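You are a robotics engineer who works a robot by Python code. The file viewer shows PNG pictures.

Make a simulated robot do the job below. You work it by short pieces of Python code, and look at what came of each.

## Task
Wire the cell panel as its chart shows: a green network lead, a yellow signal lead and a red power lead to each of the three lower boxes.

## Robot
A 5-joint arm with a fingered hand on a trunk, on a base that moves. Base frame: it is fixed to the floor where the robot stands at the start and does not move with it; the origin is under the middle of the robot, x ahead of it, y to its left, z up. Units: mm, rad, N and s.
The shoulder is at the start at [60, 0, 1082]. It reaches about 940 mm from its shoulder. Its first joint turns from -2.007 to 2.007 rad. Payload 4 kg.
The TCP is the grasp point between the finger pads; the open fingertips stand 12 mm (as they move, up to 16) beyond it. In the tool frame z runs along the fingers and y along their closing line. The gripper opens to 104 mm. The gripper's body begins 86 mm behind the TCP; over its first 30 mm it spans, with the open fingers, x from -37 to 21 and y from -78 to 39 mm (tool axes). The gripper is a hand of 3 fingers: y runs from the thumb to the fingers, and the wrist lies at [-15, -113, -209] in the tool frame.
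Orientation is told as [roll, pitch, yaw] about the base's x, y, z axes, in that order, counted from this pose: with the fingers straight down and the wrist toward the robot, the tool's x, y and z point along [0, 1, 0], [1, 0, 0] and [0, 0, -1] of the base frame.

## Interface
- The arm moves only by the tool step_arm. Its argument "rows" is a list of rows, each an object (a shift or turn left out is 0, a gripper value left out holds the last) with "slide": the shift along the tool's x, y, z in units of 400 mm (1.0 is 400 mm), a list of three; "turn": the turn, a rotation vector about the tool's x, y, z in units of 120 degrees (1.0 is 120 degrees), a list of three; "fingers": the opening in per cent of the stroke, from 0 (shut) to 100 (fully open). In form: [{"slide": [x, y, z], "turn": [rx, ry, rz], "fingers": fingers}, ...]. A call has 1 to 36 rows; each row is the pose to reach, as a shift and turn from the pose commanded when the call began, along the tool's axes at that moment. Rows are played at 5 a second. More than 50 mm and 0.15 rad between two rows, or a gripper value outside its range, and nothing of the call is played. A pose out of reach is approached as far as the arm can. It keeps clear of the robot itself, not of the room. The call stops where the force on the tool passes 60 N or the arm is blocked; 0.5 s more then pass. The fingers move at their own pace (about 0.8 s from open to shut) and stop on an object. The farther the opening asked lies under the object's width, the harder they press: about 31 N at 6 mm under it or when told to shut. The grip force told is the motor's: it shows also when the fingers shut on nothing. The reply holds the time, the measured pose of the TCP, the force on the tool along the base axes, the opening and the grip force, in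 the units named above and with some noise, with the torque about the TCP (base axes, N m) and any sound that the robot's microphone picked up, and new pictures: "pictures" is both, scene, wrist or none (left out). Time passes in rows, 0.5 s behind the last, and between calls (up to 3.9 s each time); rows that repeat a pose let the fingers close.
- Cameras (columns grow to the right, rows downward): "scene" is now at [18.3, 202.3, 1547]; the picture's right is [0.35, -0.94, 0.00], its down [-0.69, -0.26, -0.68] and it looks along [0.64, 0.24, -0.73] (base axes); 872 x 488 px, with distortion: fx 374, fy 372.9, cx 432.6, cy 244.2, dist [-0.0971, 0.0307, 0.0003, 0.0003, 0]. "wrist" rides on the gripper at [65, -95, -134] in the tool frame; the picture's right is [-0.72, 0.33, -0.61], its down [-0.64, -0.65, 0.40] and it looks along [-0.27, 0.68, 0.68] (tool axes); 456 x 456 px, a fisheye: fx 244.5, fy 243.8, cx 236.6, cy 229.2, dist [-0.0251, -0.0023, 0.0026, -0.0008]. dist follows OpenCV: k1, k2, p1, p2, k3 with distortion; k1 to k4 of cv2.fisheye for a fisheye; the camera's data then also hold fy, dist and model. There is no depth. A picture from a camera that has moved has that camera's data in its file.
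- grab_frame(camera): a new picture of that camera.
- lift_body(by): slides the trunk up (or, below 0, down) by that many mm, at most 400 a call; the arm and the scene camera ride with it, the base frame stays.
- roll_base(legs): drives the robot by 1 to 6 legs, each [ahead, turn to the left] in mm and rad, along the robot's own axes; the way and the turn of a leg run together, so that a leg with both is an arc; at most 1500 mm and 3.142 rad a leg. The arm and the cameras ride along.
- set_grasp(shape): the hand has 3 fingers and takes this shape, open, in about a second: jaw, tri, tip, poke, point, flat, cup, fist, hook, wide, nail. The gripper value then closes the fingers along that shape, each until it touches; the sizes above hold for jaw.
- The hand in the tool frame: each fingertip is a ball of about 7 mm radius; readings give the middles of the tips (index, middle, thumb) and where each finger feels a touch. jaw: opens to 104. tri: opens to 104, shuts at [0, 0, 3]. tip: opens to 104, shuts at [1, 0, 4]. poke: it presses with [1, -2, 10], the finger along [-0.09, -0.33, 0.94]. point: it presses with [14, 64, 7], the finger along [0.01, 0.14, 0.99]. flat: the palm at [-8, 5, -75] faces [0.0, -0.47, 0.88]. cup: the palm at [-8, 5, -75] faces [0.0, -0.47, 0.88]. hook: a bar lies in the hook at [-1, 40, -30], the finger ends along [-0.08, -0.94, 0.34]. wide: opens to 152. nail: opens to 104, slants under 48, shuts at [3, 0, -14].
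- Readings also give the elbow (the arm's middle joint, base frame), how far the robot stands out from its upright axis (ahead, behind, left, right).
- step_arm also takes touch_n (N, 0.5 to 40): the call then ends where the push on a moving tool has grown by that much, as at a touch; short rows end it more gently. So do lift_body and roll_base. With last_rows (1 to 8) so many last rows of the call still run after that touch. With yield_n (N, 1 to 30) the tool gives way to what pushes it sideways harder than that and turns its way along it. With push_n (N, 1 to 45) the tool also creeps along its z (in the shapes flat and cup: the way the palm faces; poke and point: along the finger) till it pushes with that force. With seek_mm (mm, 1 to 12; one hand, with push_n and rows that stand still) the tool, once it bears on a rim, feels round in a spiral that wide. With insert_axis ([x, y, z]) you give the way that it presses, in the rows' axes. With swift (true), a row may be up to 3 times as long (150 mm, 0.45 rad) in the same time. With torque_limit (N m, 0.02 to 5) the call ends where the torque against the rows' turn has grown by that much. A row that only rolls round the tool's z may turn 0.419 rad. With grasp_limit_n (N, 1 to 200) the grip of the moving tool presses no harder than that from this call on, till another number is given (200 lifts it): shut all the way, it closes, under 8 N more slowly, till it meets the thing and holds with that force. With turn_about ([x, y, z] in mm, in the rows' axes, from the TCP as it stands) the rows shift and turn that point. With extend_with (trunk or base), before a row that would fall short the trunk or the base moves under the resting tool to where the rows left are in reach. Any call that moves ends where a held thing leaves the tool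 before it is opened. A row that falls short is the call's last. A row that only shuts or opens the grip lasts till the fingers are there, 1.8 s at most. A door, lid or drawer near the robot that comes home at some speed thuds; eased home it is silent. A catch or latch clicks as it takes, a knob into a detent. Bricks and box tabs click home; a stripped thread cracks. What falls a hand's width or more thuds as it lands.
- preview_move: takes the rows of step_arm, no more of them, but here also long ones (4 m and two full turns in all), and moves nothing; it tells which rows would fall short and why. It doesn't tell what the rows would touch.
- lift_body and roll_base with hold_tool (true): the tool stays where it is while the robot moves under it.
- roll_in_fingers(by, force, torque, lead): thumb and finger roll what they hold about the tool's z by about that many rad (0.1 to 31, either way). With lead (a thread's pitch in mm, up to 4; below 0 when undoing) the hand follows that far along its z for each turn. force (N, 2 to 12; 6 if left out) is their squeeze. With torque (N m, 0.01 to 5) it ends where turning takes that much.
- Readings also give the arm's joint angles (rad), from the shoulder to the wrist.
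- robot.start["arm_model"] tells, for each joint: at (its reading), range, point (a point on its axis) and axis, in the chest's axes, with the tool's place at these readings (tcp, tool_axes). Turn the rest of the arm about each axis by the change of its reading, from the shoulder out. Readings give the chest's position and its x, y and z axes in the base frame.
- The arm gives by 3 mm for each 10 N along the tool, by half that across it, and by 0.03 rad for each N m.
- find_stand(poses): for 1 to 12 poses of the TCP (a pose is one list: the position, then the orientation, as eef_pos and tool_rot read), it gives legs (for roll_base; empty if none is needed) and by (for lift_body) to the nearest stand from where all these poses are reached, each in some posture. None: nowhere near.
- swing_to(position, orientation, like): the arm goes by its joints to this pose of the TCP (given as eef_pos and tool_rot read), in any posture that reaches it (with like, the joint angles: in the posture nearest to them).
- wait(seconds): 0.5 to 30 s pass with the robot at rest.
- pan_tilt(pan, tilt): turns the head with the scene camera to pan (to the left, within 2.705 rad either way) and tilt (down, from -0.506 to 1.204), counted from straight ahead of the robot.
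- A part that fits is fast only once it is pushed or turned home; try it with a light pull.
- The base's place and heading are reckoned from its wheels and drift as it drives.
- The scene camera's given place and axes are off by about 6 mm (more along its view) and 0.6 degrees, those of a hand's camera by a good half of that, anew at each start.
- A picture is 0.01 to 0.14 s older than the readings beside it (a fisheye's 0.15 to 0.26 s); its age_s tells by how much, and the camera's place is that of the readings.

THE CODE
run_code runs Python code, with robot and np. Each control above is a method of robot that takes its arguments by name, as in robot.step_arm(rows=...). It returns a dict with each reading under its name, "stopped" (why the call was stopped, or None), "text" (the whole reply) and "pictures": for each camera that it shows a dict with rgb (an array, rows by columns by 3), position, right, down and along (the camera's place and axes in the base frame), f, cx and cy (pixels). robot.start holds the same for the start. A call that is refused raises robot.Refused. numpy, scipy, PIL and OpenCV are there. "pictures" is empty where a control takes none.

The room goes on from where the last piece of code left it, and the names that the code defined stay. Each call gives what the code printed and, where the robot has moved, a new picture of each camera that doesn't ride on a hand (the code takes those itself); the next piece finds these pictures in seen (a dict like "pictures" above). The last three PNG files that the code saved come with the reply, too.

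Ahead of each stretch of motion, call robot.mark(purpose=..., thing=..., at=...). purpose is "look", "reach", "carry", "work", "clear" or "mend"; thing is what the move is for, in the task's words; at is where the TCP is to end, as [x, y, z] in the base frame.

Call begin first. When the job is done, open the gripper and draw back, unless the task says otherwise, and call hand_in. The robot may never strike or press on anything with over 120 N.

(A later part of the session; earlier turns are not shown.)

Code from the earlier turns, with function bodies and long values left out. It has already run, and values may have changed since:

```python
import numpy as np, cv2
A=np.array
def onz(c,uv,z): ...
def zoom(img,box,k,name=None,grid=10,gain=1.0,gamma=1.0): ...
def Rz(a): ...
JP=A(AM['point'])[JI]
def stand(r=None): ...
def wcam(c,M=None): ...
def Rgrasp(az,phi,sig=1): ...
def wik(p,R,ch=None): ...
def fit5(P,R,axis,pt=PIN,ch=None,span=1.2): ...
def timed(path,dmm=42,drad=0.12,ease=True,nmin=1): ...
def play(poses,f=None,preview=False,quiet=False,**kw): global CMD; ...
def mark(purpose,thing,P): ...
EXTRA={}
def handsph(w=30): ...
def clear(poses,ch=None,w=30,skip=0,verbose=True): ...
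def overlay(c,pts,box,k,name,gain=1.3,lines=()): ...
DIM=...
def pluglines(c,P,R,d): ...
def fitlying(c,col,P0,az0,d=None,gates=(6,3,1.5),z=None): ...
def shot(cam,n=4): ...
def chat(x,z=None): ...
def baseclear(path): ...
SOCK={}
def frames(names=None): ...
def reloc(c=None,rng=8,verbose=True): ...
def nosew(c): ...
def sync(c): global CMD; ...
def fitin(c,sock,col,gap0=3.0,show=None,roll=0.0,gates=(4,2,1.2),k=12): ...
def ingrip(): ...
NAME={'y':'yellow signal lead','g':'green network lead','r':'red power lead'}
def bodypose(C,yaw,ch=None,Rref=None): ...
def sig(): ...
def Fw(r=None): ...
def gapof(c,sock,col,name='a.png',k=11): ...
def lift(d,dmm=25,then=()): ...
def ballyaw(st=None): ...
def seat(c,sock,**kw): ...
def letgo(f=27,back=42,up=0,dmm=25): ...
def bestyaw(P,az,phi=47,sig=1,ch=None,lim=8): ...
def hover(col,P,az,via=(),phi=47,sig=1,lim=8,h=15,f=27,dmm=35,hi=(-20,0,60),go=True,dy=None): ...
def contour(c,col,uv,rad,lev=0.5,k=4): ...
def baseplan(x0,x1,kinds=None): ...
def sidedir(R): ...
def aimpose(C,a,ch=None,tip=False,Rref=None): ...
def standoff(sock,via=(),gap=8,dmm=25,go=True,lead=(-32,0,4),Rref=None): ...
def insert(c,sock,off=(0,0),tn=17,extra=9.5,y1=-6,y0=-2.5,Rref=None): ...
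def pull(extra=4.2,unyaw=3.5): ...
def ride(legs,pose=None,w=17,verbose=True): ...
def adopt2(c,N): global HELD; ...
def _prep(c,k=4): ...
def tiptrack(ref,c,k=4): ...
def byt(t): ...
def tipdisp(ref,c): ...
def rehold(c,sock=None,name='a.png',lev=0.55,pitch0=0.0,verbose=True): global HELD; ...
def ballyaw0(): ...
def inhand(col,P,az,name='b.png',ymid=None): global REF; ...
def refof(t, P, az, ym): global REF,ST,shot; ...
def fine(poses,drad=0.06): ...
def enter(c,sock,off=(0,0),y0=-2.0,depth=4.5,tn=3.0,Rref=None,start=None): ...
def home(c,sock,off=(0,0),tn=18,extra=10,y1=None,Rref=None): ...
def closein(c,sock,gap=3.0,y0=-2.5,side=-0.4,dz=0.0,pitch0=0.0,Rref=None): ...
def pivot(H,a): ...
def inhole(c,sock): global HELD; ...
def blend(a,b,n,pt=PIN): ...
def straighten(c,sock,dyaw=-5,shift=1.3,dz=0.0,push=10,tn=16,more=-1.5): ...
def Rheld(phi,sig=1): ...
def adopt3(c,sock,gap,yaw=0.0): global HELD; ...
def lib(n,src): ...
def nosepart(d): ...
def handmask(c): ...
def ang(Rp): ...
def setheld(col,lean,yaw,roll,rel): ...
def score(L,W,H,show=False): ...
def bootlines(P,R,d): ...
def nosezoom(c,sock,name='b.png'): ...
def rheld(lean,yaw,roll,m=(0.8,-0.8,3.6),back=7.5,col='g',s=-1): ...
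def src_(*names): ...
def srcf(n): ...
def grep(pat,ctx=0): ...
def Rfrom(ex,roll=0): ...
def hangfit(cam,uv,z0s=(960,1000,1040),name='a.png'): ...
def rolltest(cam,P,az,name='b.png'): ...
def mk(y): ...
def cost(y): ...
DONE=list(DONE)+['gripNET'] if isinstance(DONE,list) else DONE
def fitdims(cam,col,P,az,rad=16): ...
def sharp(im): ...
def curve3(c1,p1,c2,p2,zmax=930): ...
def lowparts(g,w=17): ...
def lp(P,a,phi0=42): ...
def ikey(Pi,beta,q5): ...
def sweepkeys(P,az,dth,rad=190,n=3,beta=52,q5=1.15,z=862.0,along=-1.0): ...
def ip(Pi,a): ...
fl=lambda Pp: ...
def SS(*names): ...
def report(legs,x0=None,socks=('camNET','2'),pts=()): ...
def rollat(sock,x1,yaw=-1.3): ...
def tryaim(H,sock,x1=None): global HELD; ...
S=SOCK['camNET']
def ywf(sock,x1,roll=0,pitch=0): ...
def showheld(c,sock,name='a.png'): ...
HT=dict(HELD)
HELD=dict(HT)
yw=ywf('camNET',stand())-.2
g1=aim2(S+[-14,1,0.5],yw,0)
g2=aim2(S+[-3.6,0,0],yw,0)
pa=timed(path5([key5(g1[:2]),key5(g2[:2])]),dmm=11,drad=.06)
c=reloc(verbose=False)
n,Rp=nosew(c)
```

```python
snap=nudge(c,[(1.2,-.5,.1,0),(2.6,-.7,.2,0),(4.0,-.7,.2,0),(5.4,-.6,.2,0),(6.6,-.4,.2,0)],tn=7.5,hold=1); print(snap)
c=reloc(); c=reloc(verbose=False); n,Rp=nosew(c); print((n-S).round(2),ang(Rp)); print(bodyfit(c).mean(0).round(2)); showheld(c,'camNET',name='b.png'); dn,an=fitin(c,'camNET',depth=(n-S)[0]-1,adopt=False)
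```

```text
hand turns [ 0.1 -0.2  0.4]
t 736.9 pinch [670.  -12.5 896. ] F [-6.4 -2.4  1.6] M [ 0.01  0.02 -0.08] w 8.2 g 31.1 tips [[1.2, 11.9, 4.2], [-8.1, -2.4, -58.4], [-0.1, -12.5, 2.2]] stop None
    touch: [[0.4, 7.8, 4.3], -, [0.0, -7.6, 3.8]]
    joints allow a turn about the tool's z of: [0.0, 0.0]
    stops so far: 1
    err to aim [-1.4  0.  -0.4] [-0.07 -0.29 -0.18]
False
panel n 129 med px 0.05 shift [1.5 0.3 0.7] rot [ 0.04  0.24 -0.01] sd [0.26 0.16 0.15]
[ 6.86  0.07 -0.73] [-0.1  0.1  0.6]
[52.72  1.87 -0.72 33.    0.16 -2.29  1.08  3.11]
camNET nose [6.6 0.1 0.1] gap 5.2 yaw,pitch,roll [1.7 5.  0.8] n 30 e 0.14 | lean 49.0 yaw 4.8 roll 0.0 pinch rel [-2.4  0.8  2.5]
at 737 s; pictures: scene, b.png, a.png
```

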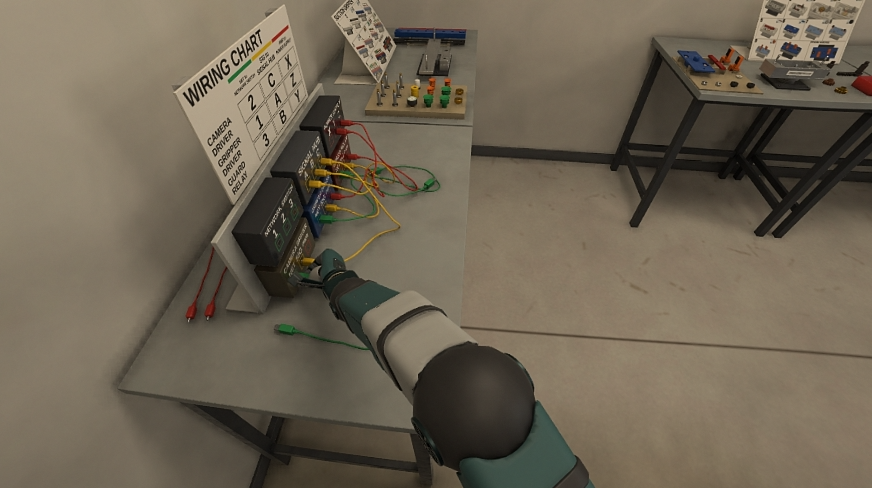

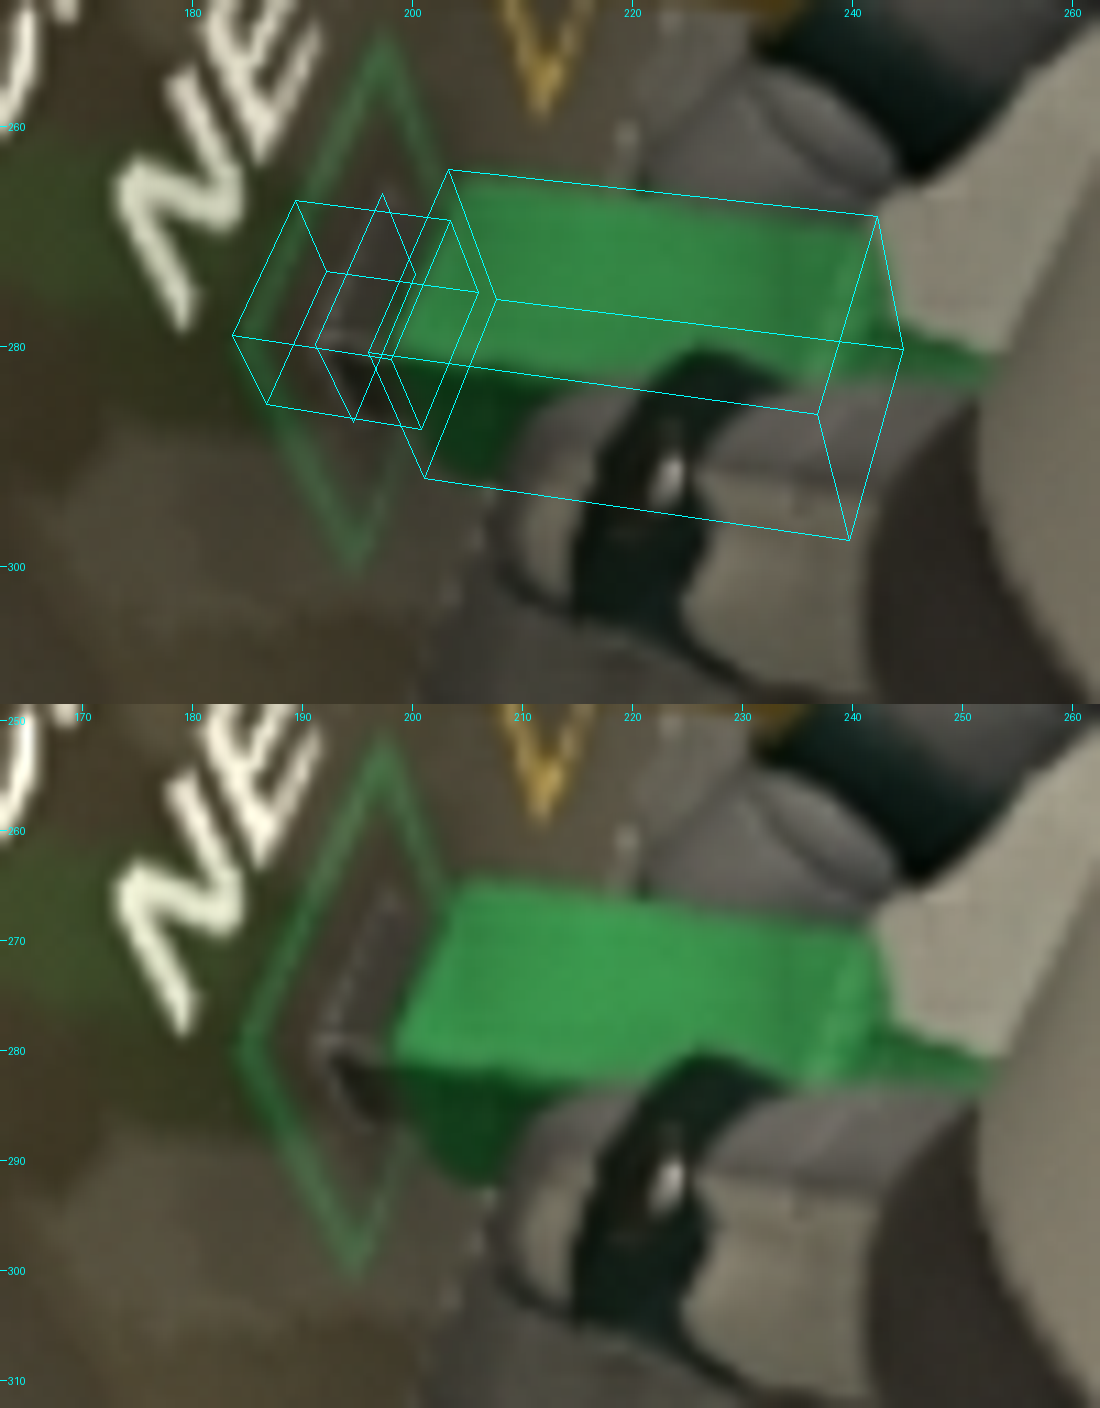

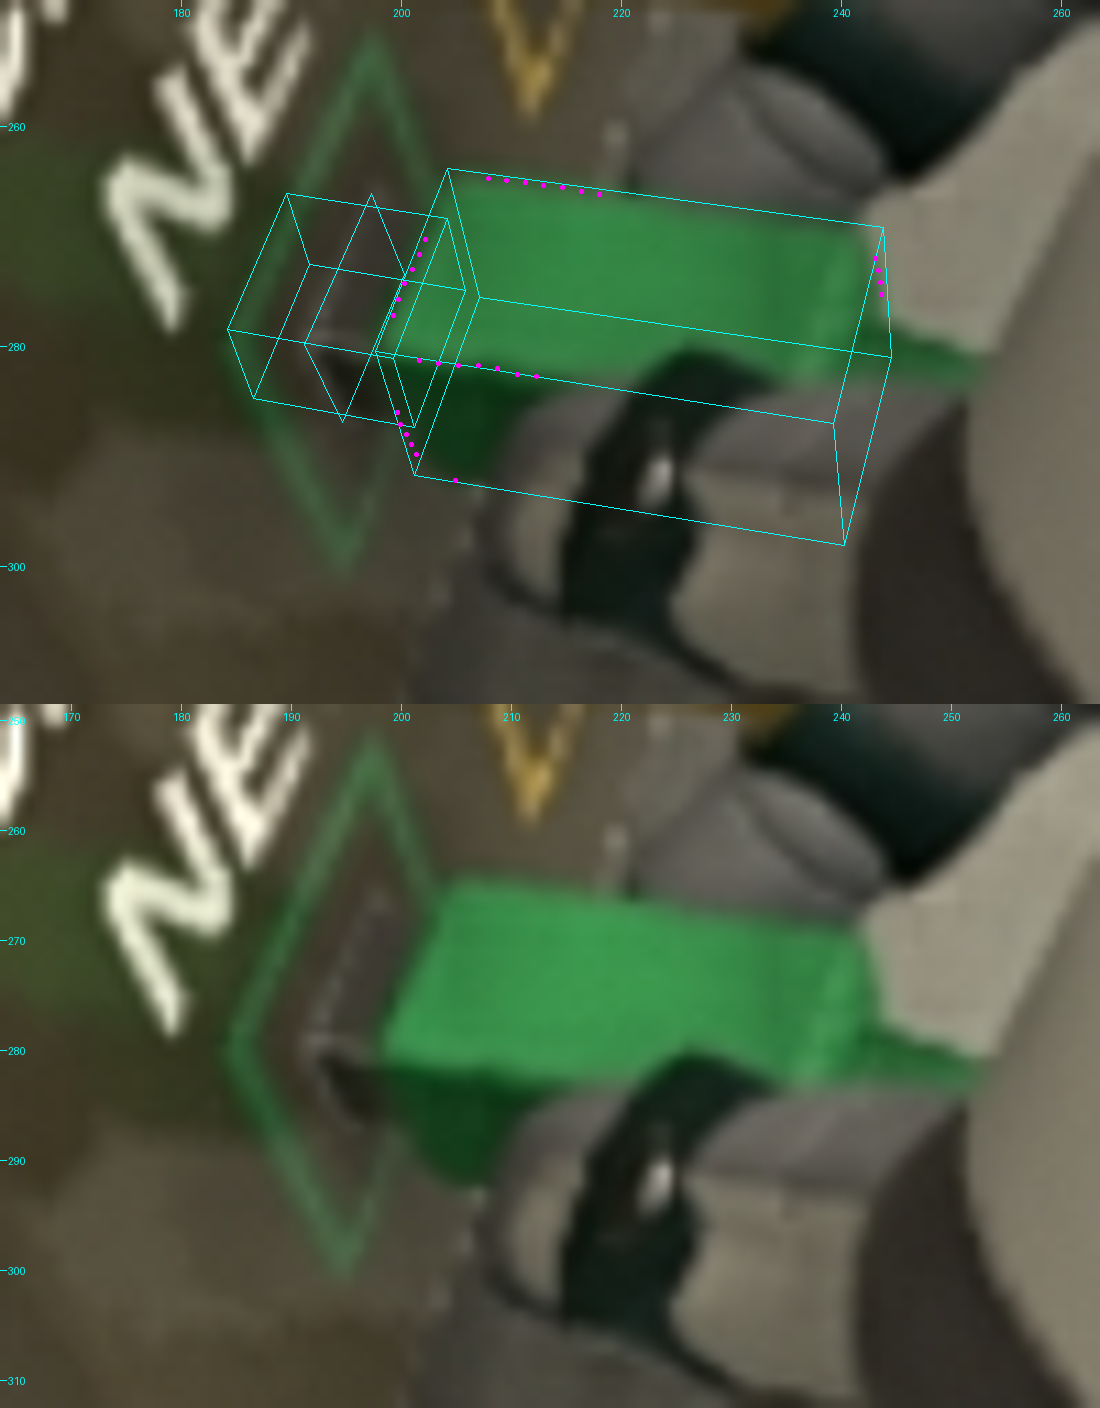

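```python
snap=nudge(c,[(0.6,.4,.1,1.3),(1.8,.9,.2,2.7),(3.3,1.3,.2,3.7),(4.9,1.5,.2,4.2),(6.5,1.5,.2,4.2),(8.1,1.5,.2,4.2),(9.5,1.5,.2,4.2)],tn=12); print(snap)
c=reloc(); c=reloc(verbose=False); n,Rp=nosew(c); print((n-S).round(2),ang(Rp)); dn,an=fitin(c,'camNET',depth=11 if snap else 8,adopt=False)
```

```text
hand turns [ 2.5 -2.9 -1.8]
t 738.7 pinch [675.9 -11.9 895.7] F [-13.1  -3.3   0.5] M [-0.05  0.04 -0.04] w 8.2 g 30.9 tips [[1.2, 11.9, 4.2], [-8.1, -2.4, -58.4], [-1.9, -11.8, 2.2]] stop None
    touch: [[0.4, 9.2, 4.9], -, [-0.4, -7.5, 1.7]]
    joints allow a turn about the tool's z of: [0.0, 0.0]
    heard: snap
    stops so far: 1
    err to aim [-2.3 -0.8 -0.1] [-0.25 -0.28 -0.08]
True
panel n 131 med px 0.06 shift [-1.1 -0.1 -0.1] rot [ 0.06  0.34 -0.04] sd [0.23 0.15 0.14]
[13.02 -0.24  0.83] [-2.   2.9  2.9]
camNET nose [12.1 -0.2  0.1] gap -0.3 yaw,pitch,roll [-2.2  1.4  3.1] n 22 e 0.11 | lean 49.0 yaw 4.8 roll 0.0 pinch rel [-2.4  0.8  2.5]
at 739 s; pictures: scene, a.png
```

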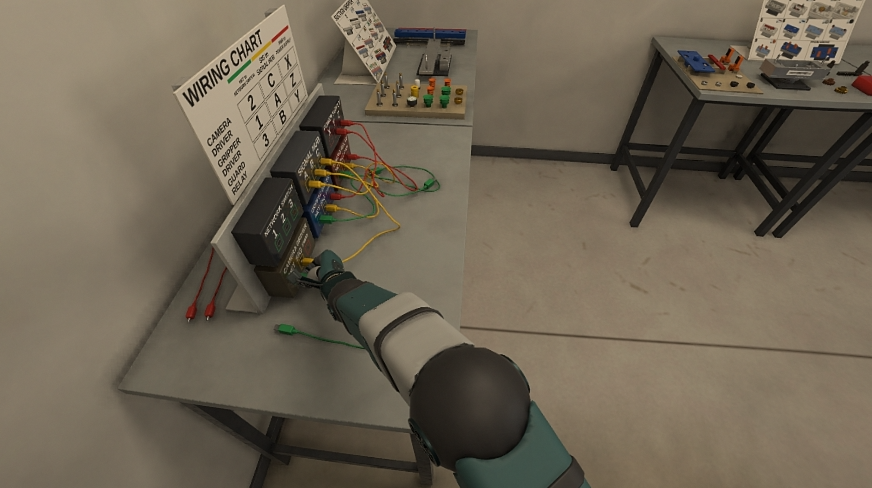

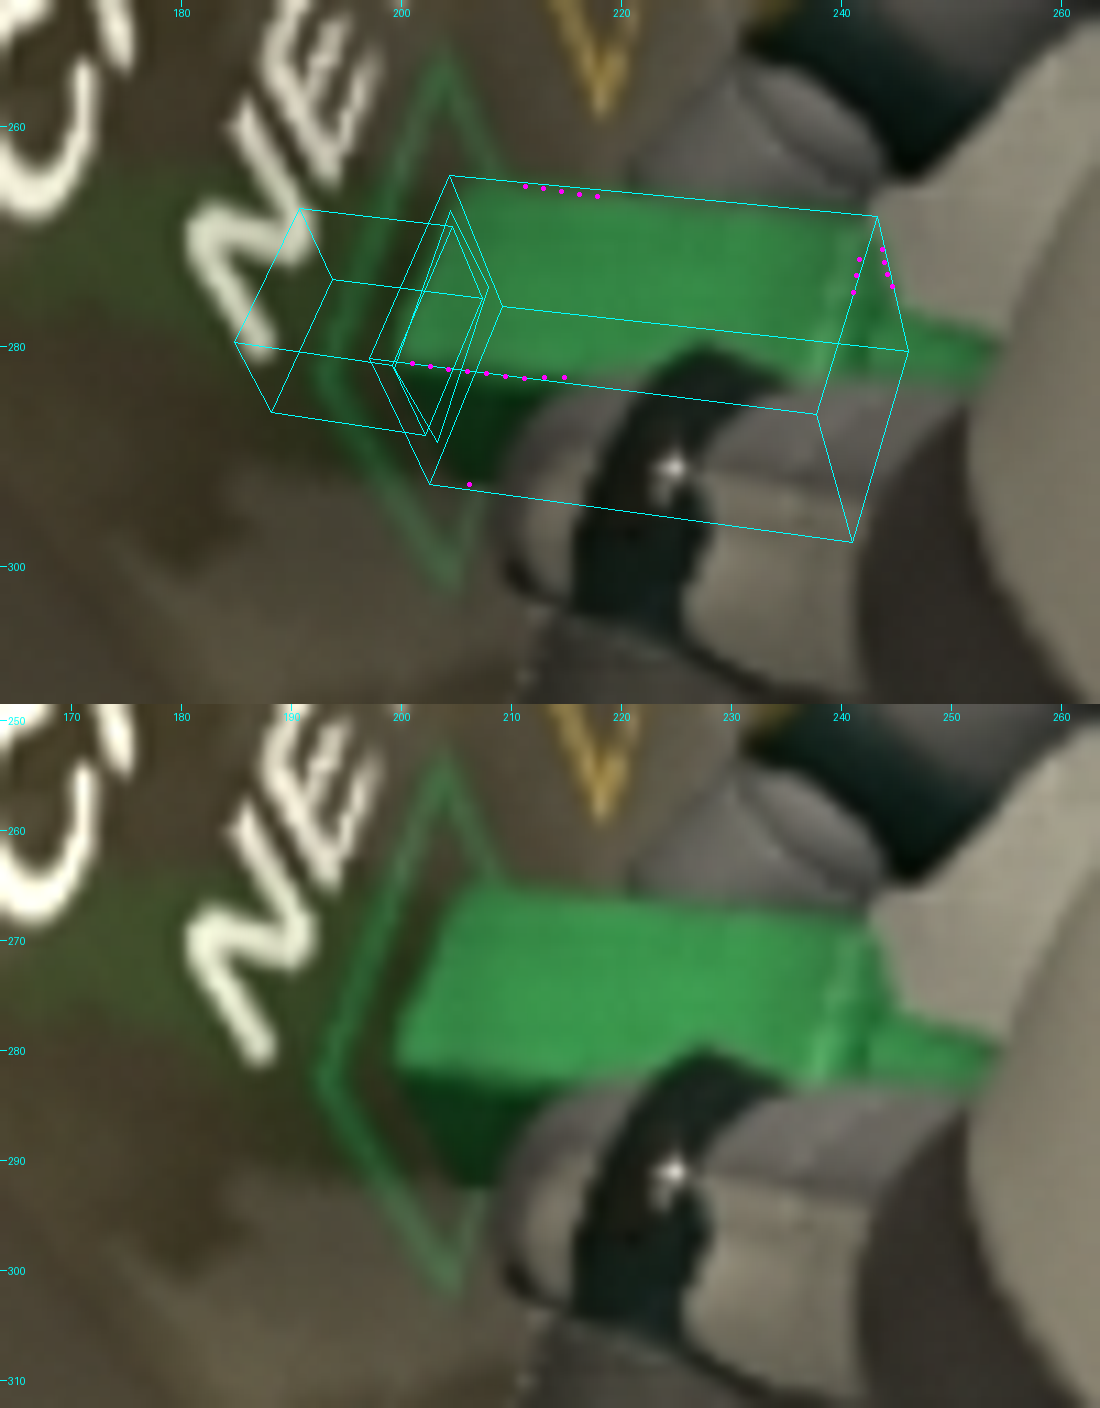

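```python
sync(c); r=tug(unroll=4,want=5.5); c=reloc(verbose=False); c=reloc(verbose=False); dn,an=fitin(c,'camNET',depth=11.5,adopt=False)
cs=shot('scene',n=4); zoom(cs,(110,200,460,420),4,'b.png',gain=1.4)
```

```text
t 740.1 pinch [671.6 -11.  895.1] F [ 5.8 -4.5 -2.8] M [-0.04  0.02 -0.02] w 8.1 g 31.2 tips [[1.2, 11.9, 4.2], [-8.1, -2.4, -58.4], [1.1, -12.1, 2.5]] stop None
    touch: [[1.2, 8.4, 3.2], -, [0.6, -8.0, 2.3]]
    joints allow a turn about the tool's z of: [0.0, 0.0]
    stops so far: 1
    err to aim [ 7.3  1.7 -0.8] [ 0.06 -0.52  0.14]
pull [ 5.8 -4.5 -2.8]
camNET nose [11.1 -0.5 -0.7] gap 0.7 yaw,pitch,roll [-5.2 -5.5  0. ] n 26 e 0.16 | lean 49.0 yaw 4.8 roll 0.0 pinch rel [-2.4  0.8  2.5]
at 740 s; pictures: scene, a.png, b.png
```

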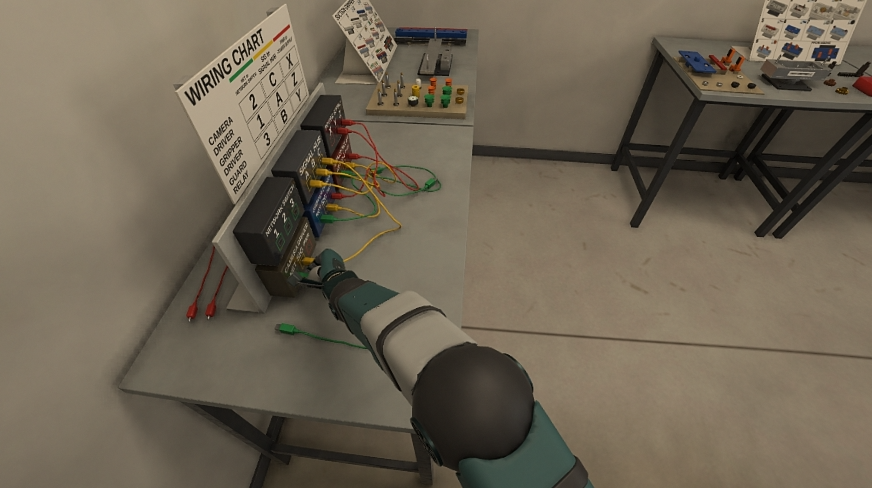

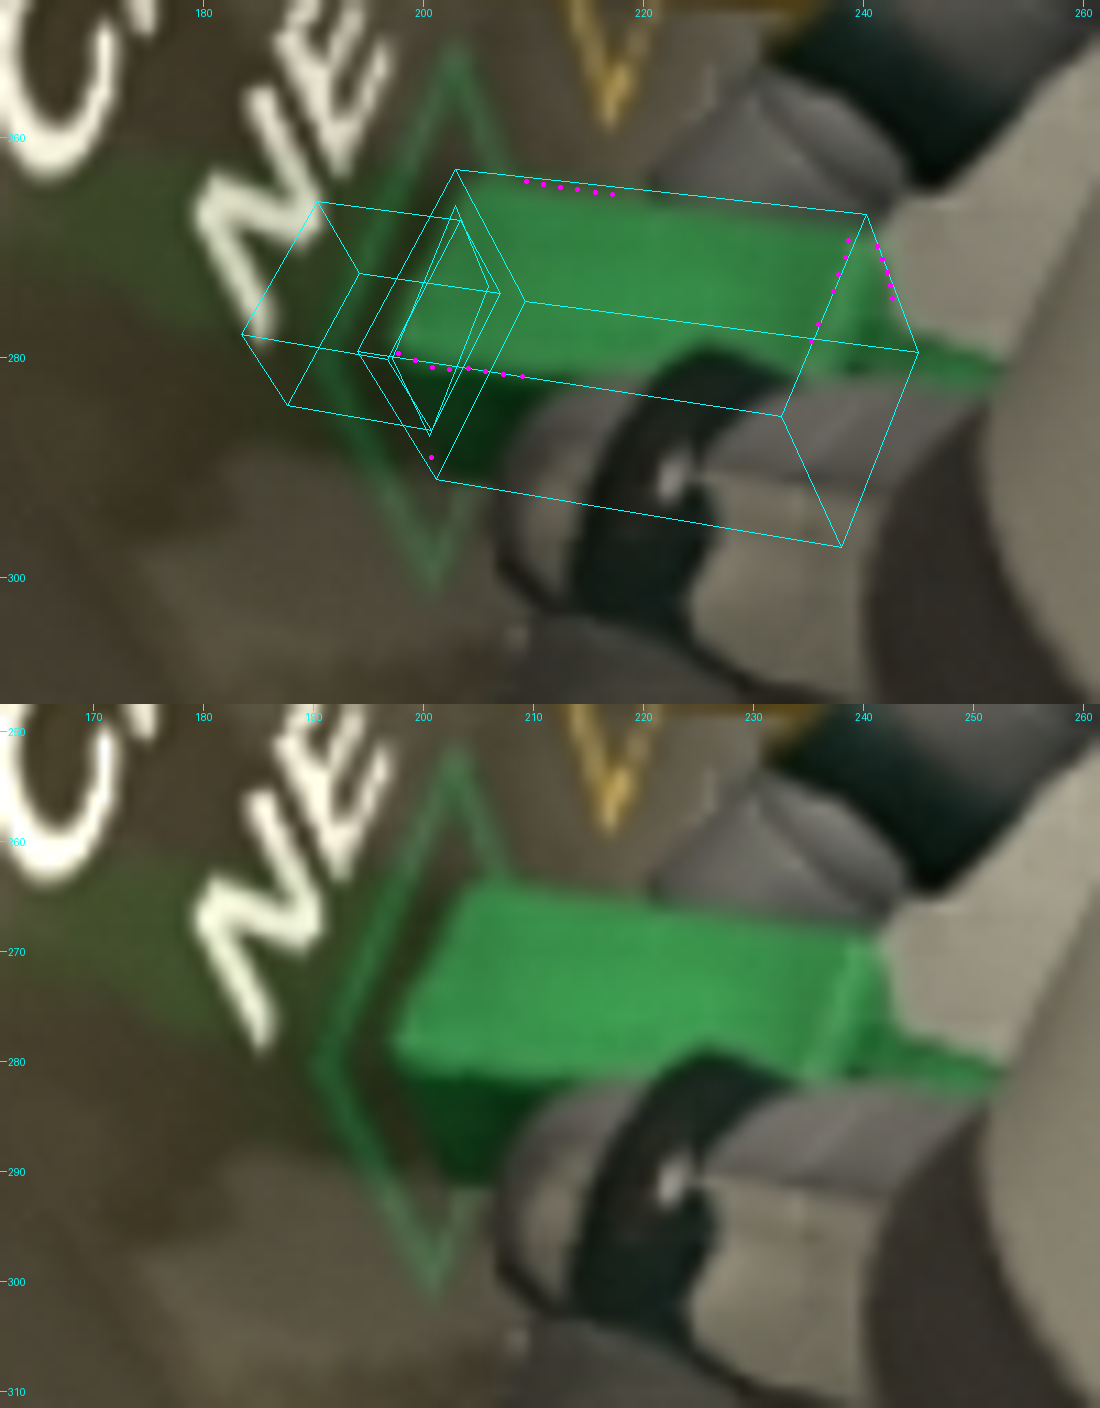

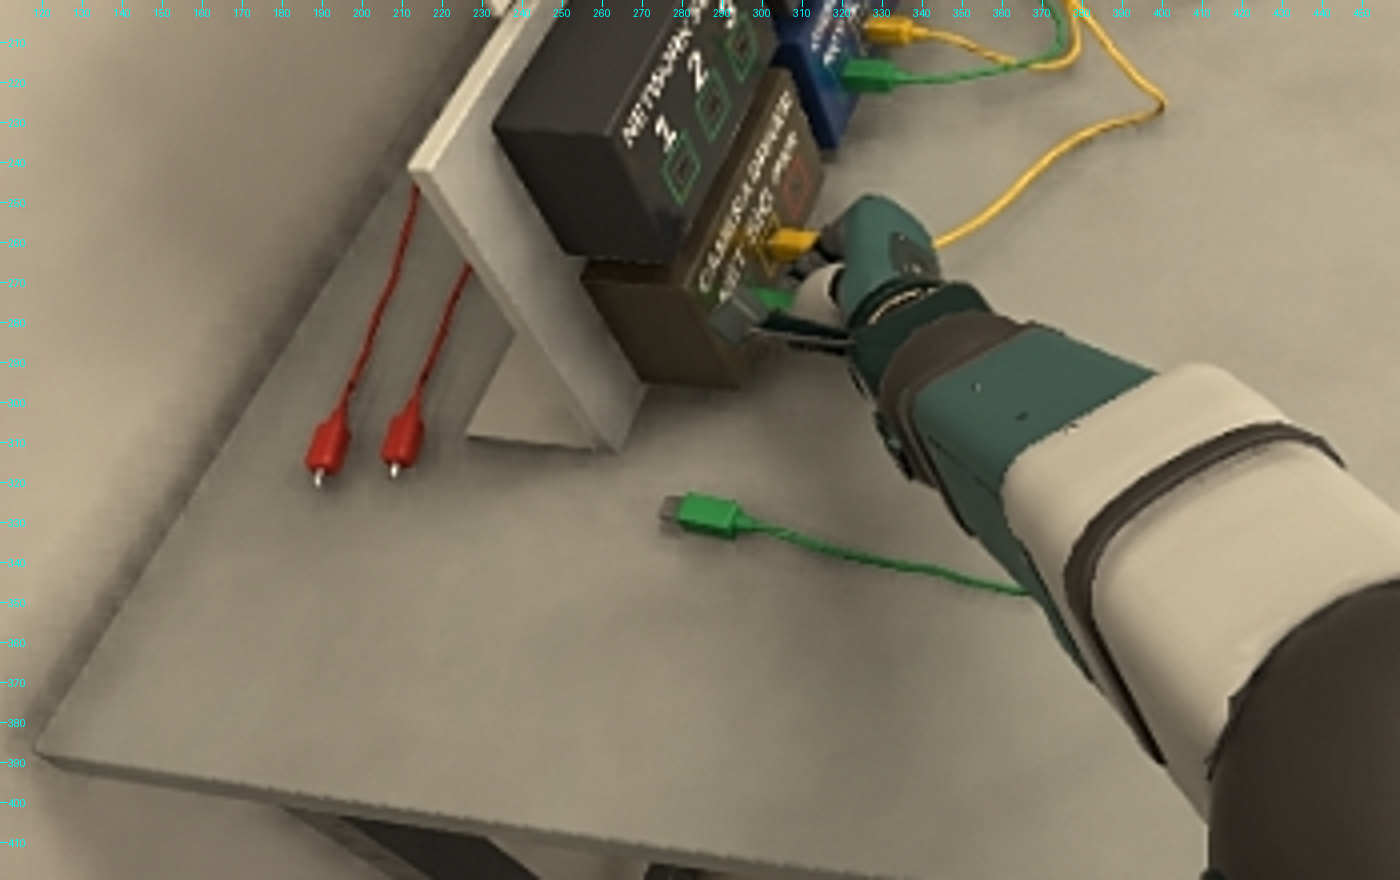

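```python
DONE.append('camNET'); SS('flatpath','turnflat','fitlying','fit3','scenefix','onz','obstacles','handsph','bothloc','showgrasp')
cs=shot('scene',n=8); cf=scenefix(cs)
for px in ((191.5,310.5),(210.3,308.3),(189.2,320),(208,318),(287,328),(275,327)): print(px,onz(cf,A(px),857.3).round(1))
print(robot.start['arm_model'])
```

```text
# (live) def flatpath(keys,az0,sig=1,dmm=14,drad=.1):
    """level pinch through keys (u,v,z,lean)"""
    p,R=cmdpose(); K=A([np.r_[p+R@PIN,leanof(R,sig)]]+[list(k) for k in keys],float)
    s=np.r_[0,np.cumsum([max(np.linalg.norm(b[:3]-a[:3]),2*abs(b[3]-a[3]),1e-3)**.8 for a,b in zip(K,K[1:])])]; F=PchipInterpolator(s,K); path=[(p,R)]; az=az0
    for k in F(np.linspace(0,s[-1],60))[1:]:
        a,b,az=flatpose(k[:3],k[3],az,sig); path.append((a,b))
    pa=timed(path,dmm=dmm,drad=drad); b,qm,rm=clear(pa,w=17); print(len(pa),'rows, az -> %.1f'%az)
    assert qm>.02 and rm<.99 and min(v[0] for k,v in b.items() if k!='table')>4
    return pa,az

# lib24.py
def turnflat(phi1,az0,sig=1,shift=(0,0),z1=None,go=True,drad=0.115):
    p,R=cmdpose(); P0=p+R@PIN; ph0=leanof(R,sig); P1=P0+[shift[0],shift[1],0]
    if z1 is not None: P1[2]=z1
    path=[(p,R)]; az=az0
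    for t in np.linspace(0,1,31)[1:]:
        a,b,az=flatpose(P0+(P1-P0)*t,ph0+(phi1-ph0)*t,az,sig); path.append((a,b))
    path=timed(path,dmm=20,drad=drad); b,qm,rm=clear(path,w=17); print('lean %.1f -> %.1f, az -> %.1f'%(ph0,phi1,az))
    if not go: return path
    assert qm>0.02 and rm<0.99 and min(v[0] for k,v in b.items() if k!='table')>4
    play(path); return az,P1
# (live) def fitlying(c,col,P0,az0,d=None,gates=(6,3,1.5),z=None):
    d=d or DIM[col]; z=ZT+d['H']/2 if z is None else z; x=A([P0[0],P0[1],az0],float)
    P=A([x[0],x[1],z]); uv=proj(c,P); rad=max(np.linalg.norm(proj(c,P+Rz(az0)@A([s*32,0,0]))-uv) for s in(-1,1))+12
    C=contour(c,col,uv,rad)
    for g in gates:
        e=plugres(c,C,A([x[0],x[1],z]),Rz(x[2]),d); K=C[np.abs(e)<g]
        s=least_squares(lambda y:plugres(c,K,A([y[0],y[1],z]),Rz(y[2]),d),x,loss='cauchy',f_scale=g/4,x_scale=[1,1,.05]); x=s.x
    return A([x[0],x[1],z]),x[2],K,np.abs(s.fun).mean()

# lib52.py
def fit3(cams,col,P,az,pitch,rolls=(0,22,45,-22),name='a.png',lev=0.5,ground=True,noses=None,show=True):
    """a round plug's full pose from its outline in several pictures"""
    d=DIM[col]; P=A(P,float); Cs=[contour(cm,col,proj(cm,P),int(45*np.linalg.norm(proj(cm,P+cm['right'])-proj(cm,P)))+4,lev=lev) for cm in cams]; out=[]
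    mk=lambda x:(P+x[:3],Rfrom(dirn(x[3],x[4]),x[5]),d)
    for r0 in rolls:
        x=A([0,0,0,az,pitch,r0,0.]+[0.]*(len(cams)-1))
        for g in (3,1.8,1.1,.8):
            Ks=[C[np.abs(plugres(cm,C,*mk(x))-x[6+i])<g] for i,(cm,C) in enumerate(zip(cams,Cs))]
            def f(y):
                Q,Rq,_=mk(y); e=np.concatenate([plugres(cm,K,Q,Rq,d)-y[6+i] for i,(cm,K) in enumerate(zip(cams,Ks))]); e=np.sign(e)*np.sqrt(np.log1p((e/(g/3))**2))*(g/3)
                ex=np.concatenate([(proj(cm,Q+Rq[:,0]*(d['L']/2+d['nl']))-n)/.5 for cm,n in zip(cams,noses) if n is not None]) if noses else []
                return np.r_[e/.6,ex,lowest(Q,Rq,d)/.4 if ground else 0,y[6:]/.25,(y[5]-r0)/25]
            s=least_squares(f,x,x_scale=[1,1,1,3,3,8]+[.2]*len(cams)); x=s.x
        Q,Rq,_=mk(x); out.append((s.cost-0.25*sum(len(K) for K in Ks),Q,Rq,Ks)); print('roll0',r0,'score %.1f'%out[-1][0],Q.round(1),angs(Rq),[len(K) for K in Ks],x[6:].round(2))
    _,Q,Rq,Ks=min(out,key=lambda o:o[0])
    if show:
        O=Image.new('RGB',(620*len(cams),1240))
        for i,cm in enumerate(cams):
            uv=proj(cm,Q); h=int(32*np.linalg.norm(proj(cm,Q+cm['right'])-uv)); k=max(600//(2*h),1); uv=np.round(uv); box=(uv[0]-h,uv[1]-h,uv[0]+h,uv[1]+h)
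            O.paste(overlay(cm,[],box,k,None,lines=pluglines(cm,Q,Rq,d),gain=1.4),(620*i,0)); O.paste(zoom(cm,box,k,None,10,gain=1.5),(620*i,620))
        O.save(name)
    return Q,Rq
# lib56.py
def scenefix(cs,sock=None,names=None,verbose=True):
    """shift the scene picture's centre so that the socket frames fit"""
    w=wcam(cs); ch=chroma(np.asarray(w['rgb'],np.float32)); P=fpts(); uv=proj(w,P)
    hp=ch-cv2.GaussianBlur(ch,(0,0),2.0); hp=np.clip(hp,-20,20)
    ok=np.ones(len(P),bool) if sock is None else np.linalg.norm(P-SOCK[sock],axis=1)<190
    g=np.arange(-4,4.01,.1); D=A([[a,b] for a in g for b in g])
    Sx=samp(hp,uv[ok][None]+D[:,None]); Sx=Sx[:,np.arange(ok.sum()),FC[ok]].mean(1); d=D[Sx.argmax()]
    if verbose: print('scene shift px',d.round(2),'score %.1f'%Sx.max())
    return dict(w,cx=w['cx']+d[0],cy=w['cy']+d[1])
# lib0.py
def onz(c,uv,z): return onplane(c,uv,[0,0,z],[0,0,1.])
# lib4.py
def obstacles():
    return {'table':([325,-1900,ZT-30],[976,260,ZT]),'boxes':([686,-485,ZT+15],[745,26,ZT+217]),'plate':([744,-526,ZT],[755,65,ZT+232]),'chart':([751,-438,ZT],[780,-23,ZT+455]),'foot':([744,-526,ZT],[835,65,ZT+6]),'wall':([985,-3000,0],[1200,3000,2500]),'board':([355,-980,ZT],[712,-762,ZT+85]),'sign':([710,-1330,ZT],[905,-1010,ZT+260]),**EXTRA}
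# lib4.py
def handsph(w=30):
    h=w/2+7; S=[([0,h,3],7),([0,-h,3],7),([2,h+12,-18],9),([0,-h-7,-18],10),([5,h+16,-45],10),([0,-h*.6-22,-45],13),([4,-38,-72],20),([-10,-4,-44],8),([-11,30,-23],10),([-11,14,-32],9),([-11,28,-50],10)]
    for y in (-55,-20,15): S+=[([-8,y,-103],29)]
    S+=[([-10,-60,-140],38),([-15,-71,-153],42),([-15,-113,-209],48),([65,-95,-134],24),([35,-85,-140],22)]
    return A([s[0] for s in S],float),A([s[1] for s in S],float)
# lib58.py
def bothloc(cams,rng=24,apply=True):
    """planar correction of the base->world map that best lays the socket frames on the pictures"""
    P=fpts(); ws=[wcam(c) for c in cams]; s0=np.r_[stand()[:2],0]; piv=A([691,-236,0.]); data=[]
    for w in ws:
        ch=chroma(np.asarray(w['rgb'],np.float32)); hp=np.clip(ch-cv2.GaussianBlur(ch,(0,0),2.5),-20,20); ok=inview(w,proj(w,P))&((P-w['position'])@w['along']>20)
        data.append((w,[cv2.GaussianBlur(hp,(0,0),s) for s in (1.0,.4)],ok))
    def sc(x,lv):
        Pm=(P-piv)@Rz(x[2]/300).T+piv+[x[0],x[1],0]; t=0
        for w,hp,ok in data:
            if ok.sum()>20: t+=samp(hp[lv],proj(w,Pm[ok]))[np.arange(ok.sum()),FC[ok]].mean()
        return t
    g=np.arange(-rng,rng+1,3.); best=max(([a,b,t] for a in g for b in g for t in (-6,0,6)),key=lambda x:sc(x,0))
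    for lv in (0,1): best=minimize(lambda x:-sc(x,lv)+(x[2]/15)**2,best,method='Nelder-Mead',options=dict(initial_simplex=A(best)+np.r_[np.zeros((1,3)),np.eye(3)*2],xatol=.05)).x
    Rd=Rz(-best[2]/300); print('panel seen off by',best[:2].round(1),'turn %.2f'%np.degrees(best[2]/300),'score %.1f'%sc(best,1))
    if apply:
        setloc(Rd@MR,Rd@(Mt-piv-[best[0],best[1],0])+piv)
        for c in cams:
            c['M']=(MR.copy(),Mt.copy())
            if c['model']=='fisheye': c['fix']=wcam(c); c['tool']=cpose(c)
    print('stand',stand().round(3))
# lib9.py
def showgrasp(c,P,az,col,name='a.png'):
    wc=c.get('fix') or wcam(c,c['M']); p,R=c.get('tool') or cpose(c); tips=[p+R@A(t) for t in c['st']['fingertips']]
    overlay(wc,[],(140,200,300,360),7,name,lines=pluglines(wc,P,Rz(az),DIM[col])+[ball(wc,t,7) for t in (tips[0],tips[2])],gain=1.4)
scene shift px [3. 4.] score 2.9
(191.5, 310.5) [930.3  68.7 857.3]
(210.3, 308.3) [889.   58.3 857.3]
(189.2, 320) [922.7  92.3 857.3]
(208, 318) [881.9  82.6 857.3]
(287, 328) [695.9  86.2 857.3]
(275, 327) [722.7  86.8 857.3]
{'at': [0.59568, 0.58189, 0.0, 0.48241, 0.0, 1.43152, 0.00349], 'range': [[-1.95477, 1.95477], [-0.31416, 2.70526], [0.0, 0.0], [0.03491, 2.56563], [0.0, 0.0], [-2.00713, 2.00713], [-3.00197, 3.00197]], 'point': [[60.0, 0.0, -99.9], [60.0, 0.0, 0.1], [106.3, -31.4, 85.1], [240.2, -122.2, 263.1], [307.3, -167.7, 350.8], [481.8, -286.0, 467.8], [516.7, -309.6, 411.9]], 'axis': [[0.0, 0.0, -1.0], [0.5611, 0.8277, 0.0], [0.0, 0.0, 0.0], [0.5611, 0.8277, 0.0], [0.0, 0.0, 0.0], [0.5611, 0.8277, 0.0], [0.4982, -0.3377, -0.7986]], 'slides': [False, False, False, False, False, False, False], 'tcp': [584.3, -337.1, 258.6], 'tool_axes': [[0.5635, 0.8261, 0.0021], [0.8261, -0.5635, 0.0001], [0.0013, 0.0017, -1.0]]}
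at 740 s; pictures: none, as the robot has not moved
```

```python
w=wcam(cs); PL={}
for nm,col,px,a0 in (('in','r',(210.3,308.3),103),('out','r',(191.5,310.5),103),('g','g',(287,328),-6)):
    P0=onz(w,A(px),857.3); f=fitlying(w,col,P0,np.radians(a0),gates=(2.5,1.5,1)); PL[nm]=f; print(nm,f[0].round(1),round(np.degrees(f[1]),1),len(f[2]),round(f[3],2))
overlay(w,[],(170,230,330,350),8,'a.png',lines=sum([pluglines(w,PL[k][0],Rz(PL[k][1]),DIM['r']) for k in ('in','out')],[])+frames(list(SOCK))+[A([[842,62,850],[750,62,850],[750,62,1085]]),A([[691,24,865],[691,24,950]])],gain=1.5)
Pin=PL['in'][0].copy(); Pin[2]=859.5; azin=np.degrees(PL['in'][1])
def typeb(x1,P,az):
    ch=chat(x1); sh=ch[0]+ch[1]@JP[1]; Rg=Rgrasp(np.radians(az),np.radians(-46),1); g=fit5(A(P),Rg,Rg[:,1],ch=ch,span=.8)
    b,qm,rm=clear([g[:2]],ch=ch,w=27,verbose=False); q=wik(g[0],g[1],ch)[0]
    print('  shoulder',sh[:2].round(),'lean %.1f'%leanof(g[1],1),'q',q.round(2),'qm %.2f reach %.3f'%(qm,rm),{k:v[0] for k,v in b.items() if v[0]<70},'camPWR level',lphi('camPWR',ch))
for x1 in ([162,533,-47],[171,557,-87],[200,545,-90],[220,546,-110],[190,560,-70],[240,570,-90]):
    x1=A(x1,float); x1[2]=np.radians(x1[2]); print(x1.round(2),baseclear([x1])); typeb(x1,Pin,azin)
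```

```text
in [874.8  70.8 857.4] 102.8 51 0.14
out [915.9  80.  857.4] 102.6 51 0.13
g [684.8  95.3 857.2] -9.3 59 0.39
[162.   533.    -0.82] {'legL': 45, 'barL': 62, 'edge': 317}
  shoulder [203. 489.] lean -44.5 q [-0.29  1.06  1.19 -0.07 -1.02] qm 1.15 reach 0.884 {'table': 3.2, 'plate': 49.1, 'foot': 13.3} camPWR level 33.4
[171.   557.    -1.52] {'legL': 60, 'barL': 76, 'edge': 333}
  shoulder [174. 497.] lean -43.6 q [-1.    1.16  0.98  0.05 -1.01] qm 0.95 reach 0.927 {'table': 3.2, 'plate': 47.3, 'foot': 13.3} camPWR level 35.3
[200.   545.    -1.57] {'legL': 35, 'barL': 50, 'edge': 310}
  shoulder [200. 485.] lean -43.9 q [-1.05  1.06  1.18 -0.05 -1.01] qm 0.90 reach 0.886 {'table': 3.2, 'plate': 47.9, 'foot': 13.3} camPWR level 33.8
[220.   546.    -1.92] {'legL': 26, 'barL': 40, 'edge': 303}
  shoulder [199. 490.] lean -44.4 q [-1.39  1.07  1.17 -0.06 -1.02] qm 0.56 reach 0.889 {'table': 3.2, 'plate': 48.8, 'foot': 13.3} camPWR level 33.6
[190.   560.    -1.22] {'legL': 53, 'barL': 68, 'edge': 328}
  shoulder [211. 504.] lean -46.8 q [-0.68  1.06  1.21 -0.12 -1.06] qm 1.17 reach 0.879 {'table': 3.2, 'plate': 52.2, 'foot': 13.3} camPWR level 31.9
[240.   570.    -1.57] {'legL': 40, 'barL': 52, 'edge': 320}
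  shoulder [240. 510.] lean -50.0 q [-1.    1.    1.36 -0.25 -1.1 ] qm 0.96 reach 0.841 {'table': 3.2, 'plate': 55.0, 'foot': 13.3} camPWR level 29.2
at 740 s; pictures: a.png
```

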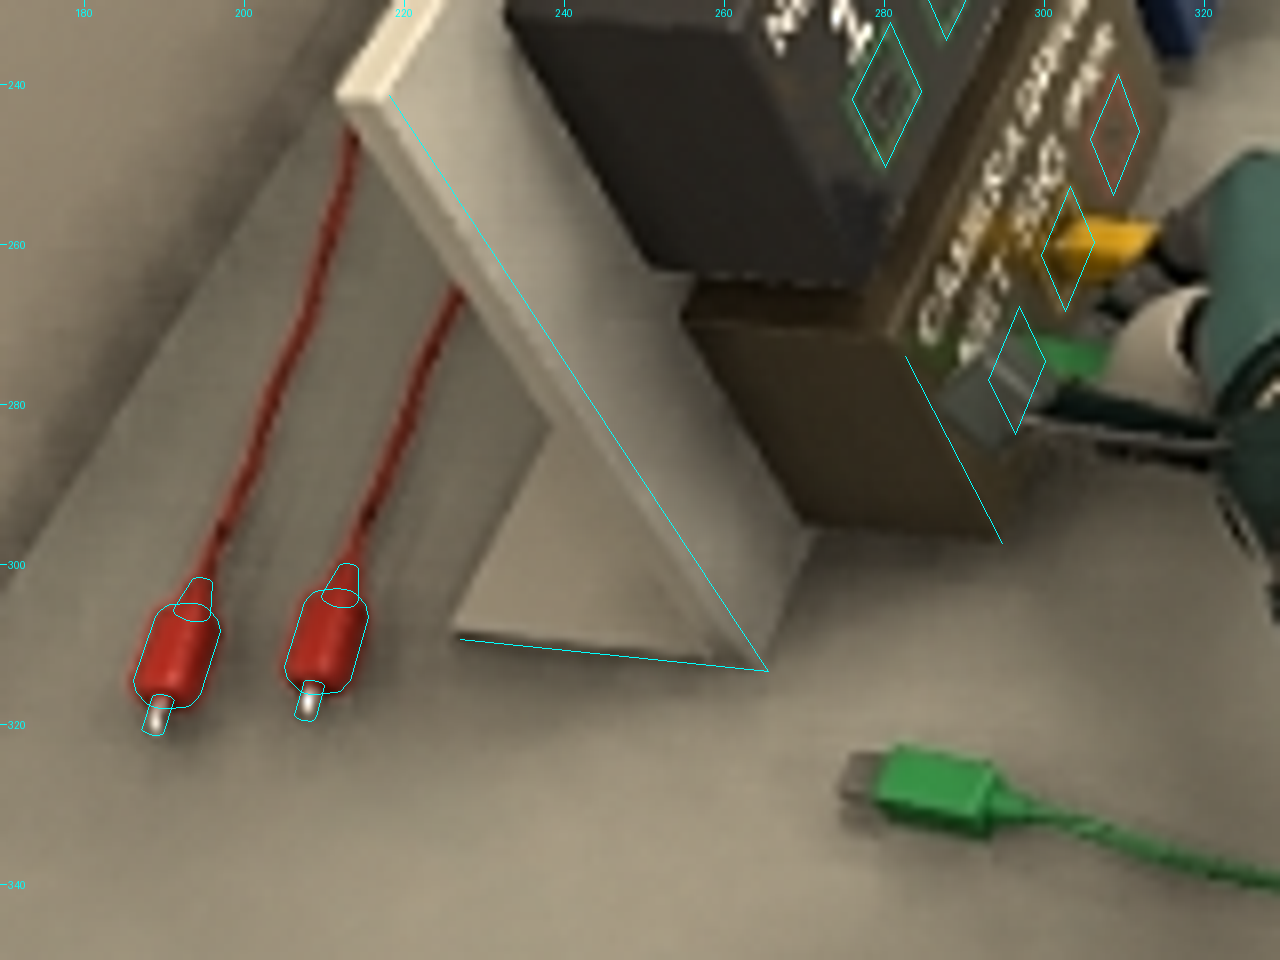

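```python
print(EXTRA); typeb(stand(),Pin,azin)
def plugclear(g,socks,w=17):
    C,Rr=handsph(w); Pw=g[0]+C@g[1].T; out={}
    for s in socks:
        a=SOCK[s]; t=np.clip(a[0]-Pw[:,0],0,45); d=np.linalg.norm(Pw-(a-np.outer(t,[1,0,0])),axis=1)-Rr-np.where(t<32,9.5,4); out[s]=(round(float(d.min()),1),int(d.argmin()))
    return out
Hs=HELD
for x1 in (stand()*[1,1,57.2958],[171,557,-87],[165,540,-95],[150,500,-100],[130,480,-105]):
    x1=A(x1,float); x1[2]=np.radians(x1[2]); ch=chat(x1); print(x1.round(2),baseclear([x1])); typeb(x1,Pin,azin)
    for ph in (40,45):
        HELD=fakeheld('r',ph,1,back=2.3); g=aimpose(SOCK['camPWR']+[9,0,0],-1,ch=ch,tip=True); b,qm,rm=clear([g[:2]],ch=ch,w=17,verbose=False)
        print('    lean',ph,'roll %.0f'%np.degrees(g[2]),'reach %.2f'%rm,{k:v[0] for k,v in b.items() if v[0]<50},plugclear(g,['camSIG','camNET','gripNET']),'open',plugclear(g,['camSIG'],27))
HELD=Hs
```

```text
{}
  shoulder [124. 569.] lean -48.3 q [-1.84  1.56  0.21  0.36 -1.08] qm 0.12 reach 1.030 {'table': 3.2, 'plate': 53.4, 'foot': 13.3} camPWR level 35.0
[168.23 610.06  -2.39] {'legL': 107, 'barL': 122, 'edge': 382}
  shoulder [124. 569.] lean -48.3 q [-1.84  1.56  0.21  0.36 -1.08] qm 0.12 reach 1.030 {'table': 3.2, 'plate': 53.4, 'foot': 13.3} camPWR level 35.0
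    lean 40 roll -6 reach 0.96 {'table': 37.6, 'boxes': 5.2} {'camSIG': (4.2, 3), 'camNET': (43.1, 3), 'gripNET': (54.8, 2)} open {'camSIG': (0.4, 3)}
    lean 45 roll -15 reach 0.94 {'table': 34.9, 'boxes': 5.2} {'camSIG': (-0.7, 3), 'camNET': (35.5, 5), 'gripNET': (58.5, 8)} open {'camSIG': (-5.3, 3)}
[171.   557.    -1.52] {'legL': 60, 'barL': 76, 'edge': 333}
  shoulder [174. 497.] lean -43.6 q [-1.    1.16  0.98  0.05 -1.01] qm 0.95 reach 0.927 {'table': 3.2, 'plate': 47.3, 'foot': 13.3} camPWR level 35.3
    lean 40 roll -5 reach 0.84 {'table': 37.8, 'boxes': 5.2} {'camSIG': (4.6, 3), 'camNET': (43.4, 3), 'gripNET': (54.5, 2)} open {'camSIG': (0.8, 3)}
    lean 45 roll -14 reach 0.81 {'table': 35.2, 'boxes': 5.2} {'camSIG': (-0.3, 3), 'camNET': (36.2, 5), 'gripNET': (58.1, 8)} open {'camSIG': (-4.8, 3)}
[165.   540.    -1.66] {'legL': 49, 'barL': 65, 'edge': 321}
  shoulder [160. 480.] lean -41.0 q [-1.16  1.18  0.91  0.13 -0.97] qm 0.79 reach 0.940 {'table': 3.2, 'plate': 42.5, 'foot': 13.3} camPWR level 37.7
    lean 40 roll -2 reach 0.84 {'table': 38.8, 'boxes': 5.2} {'camSIG': (6.4, 3), 'camNET': (44.8, 3), 'gripNET': (52.7, 2)} open {'camSIG': (2.9, 3)}
    lean 45 roll -9 reach 0.82 {'table': 36.7, 'boxes': 5.2} {'camSIG': (2.1, 3), 'camNET': (40.3, 5), 'gripNET': (55.8, 2)} open {'camSIG': (-2.1, 3)}
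[150.   500.    -1.75] {'legL': 27, 'barL': 44, 'edge': 296}
  shoulder [140. 441.] lean -36.3 q [-1.3   1.21  0.83  0.23 -0.88] qm 0.65 reach 0.953 {'table': 3.2, 'plate': 33.8, 'foot': 13.3} camPWR level 42.9
    lean 40 roll 4 reach 0.84 {'table': 38.2, 'boxes': 5.2} {'camSIG': (9.4, 3), 'camNET': (47.3, 3), 'gripNET': (50.1, 2)} open {'camSIG': (5.6, 1)}
    lean 45 roll -1 reach 0.81 {'table': 38.9, 'boxes': 5.2} {'camSIG': (5.8, 3), 'camNET': (44.7, 3), 'gripNET': (52.1, 2)} open {'camSIG': (2.2, 3)}
[130.   480.    -1.83] {'legL': 25, 'barL': 44, 'edge': 293}
  shoulder [114. 422.] lean -33.7 q [-1.42  1.31  0.61  0.38 -0.84] qm 0.53 reach 0.981 {'table': 3.2, 'boxes': 68.5, 'plate': 29.1, 'foot': 13.3} camPWR level 47.6
    lean 40 roll 8 reach 0.85 {'table': 37.2, 'boxes': 5.2} {'camSIG': (10.9, 1), 'camNET': (49.1, 3), 'gripNET': (48.6, 2)} open {'camSIG': (6.2, 1)}
    lean 45 roll 4 reach 0.83 {'table': 38.2, 'boxes': 5.2} {'camSIG': (8.2, 3), 'camNET': (46.7, 3), 'gripNET': (50.1, 2)} open {'camSIG': (5.0, 3)}
at 740 s; pictures: none, as the robot has not moved
```

```python
legs=[[15,.72],[78,0]]; x1=report(legs,socks=('camPWR',)); typeb(x1,Pin,azin)
keys=[(570,5,965,40,.75),(430,15,985,42,.1)]
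pa=letoff(keys,dmm=40,go=False); ride(legs,pose=pa[-1]); print([plugclear(g,['camSIG','camNET'],27) for g in pa[:3]])
sync(c); r=letoff(keys,dmm=40)
```

```text
[[15.0, 0.72], [78.0, 0.0]] [154. 519.] -96 shoulder [148. 460.] {'legL': 39, 'barL': 56, 'edge': 310} lean [40.4] az@44 []
  shoulder [148. 460.] lean -38.4 q [-1.21  1.2   0.86  0.19 -0.92] qm 0.75 reach 0.949 {'table': 3.2, 'plate': 37.7, 'foot': 13.3} camPWR level 40.4
clear {'boxes': (34.8, 0, 1)} qmargin 0.45 reach 0.825
11 rows
ride {} tool ends [742. 244. 988.] stand [154. 519.] -95.9 {'legL': 39, 'barL': 56, 'edge': 310}
[{'camSIG': (10.6, 0), 'camNET': (4.0, 0)}, {'camSIG': (26.1, 0), 'camNET': (20.2, 0)}, {'camSIG': (53.8, 0), 'camNET': (48.0, 0)}]
clear {'boxes': (34.6, 0, 1)} qmargin 0.45 reach 0.826
11 rows
t 743.7 pinch [428.9  12.8 986.7] F [-0.9 -0.2  0.7] M [0.04 0.03 0.01] w 31.2 g 0.0 tips [[0.8, 21.3, 3.4], [-7.0, -3.7, -47.1], [0.2, -21.9, 2.0]] stop None
    joints allow a turn about the tool's z of: [0.0, 0.0]
    stops so far: 1
    err to aim [-1.1 -2.2  1.7] [-0.33 -0.1   0.02]
at 744 s; pictures: scene
```

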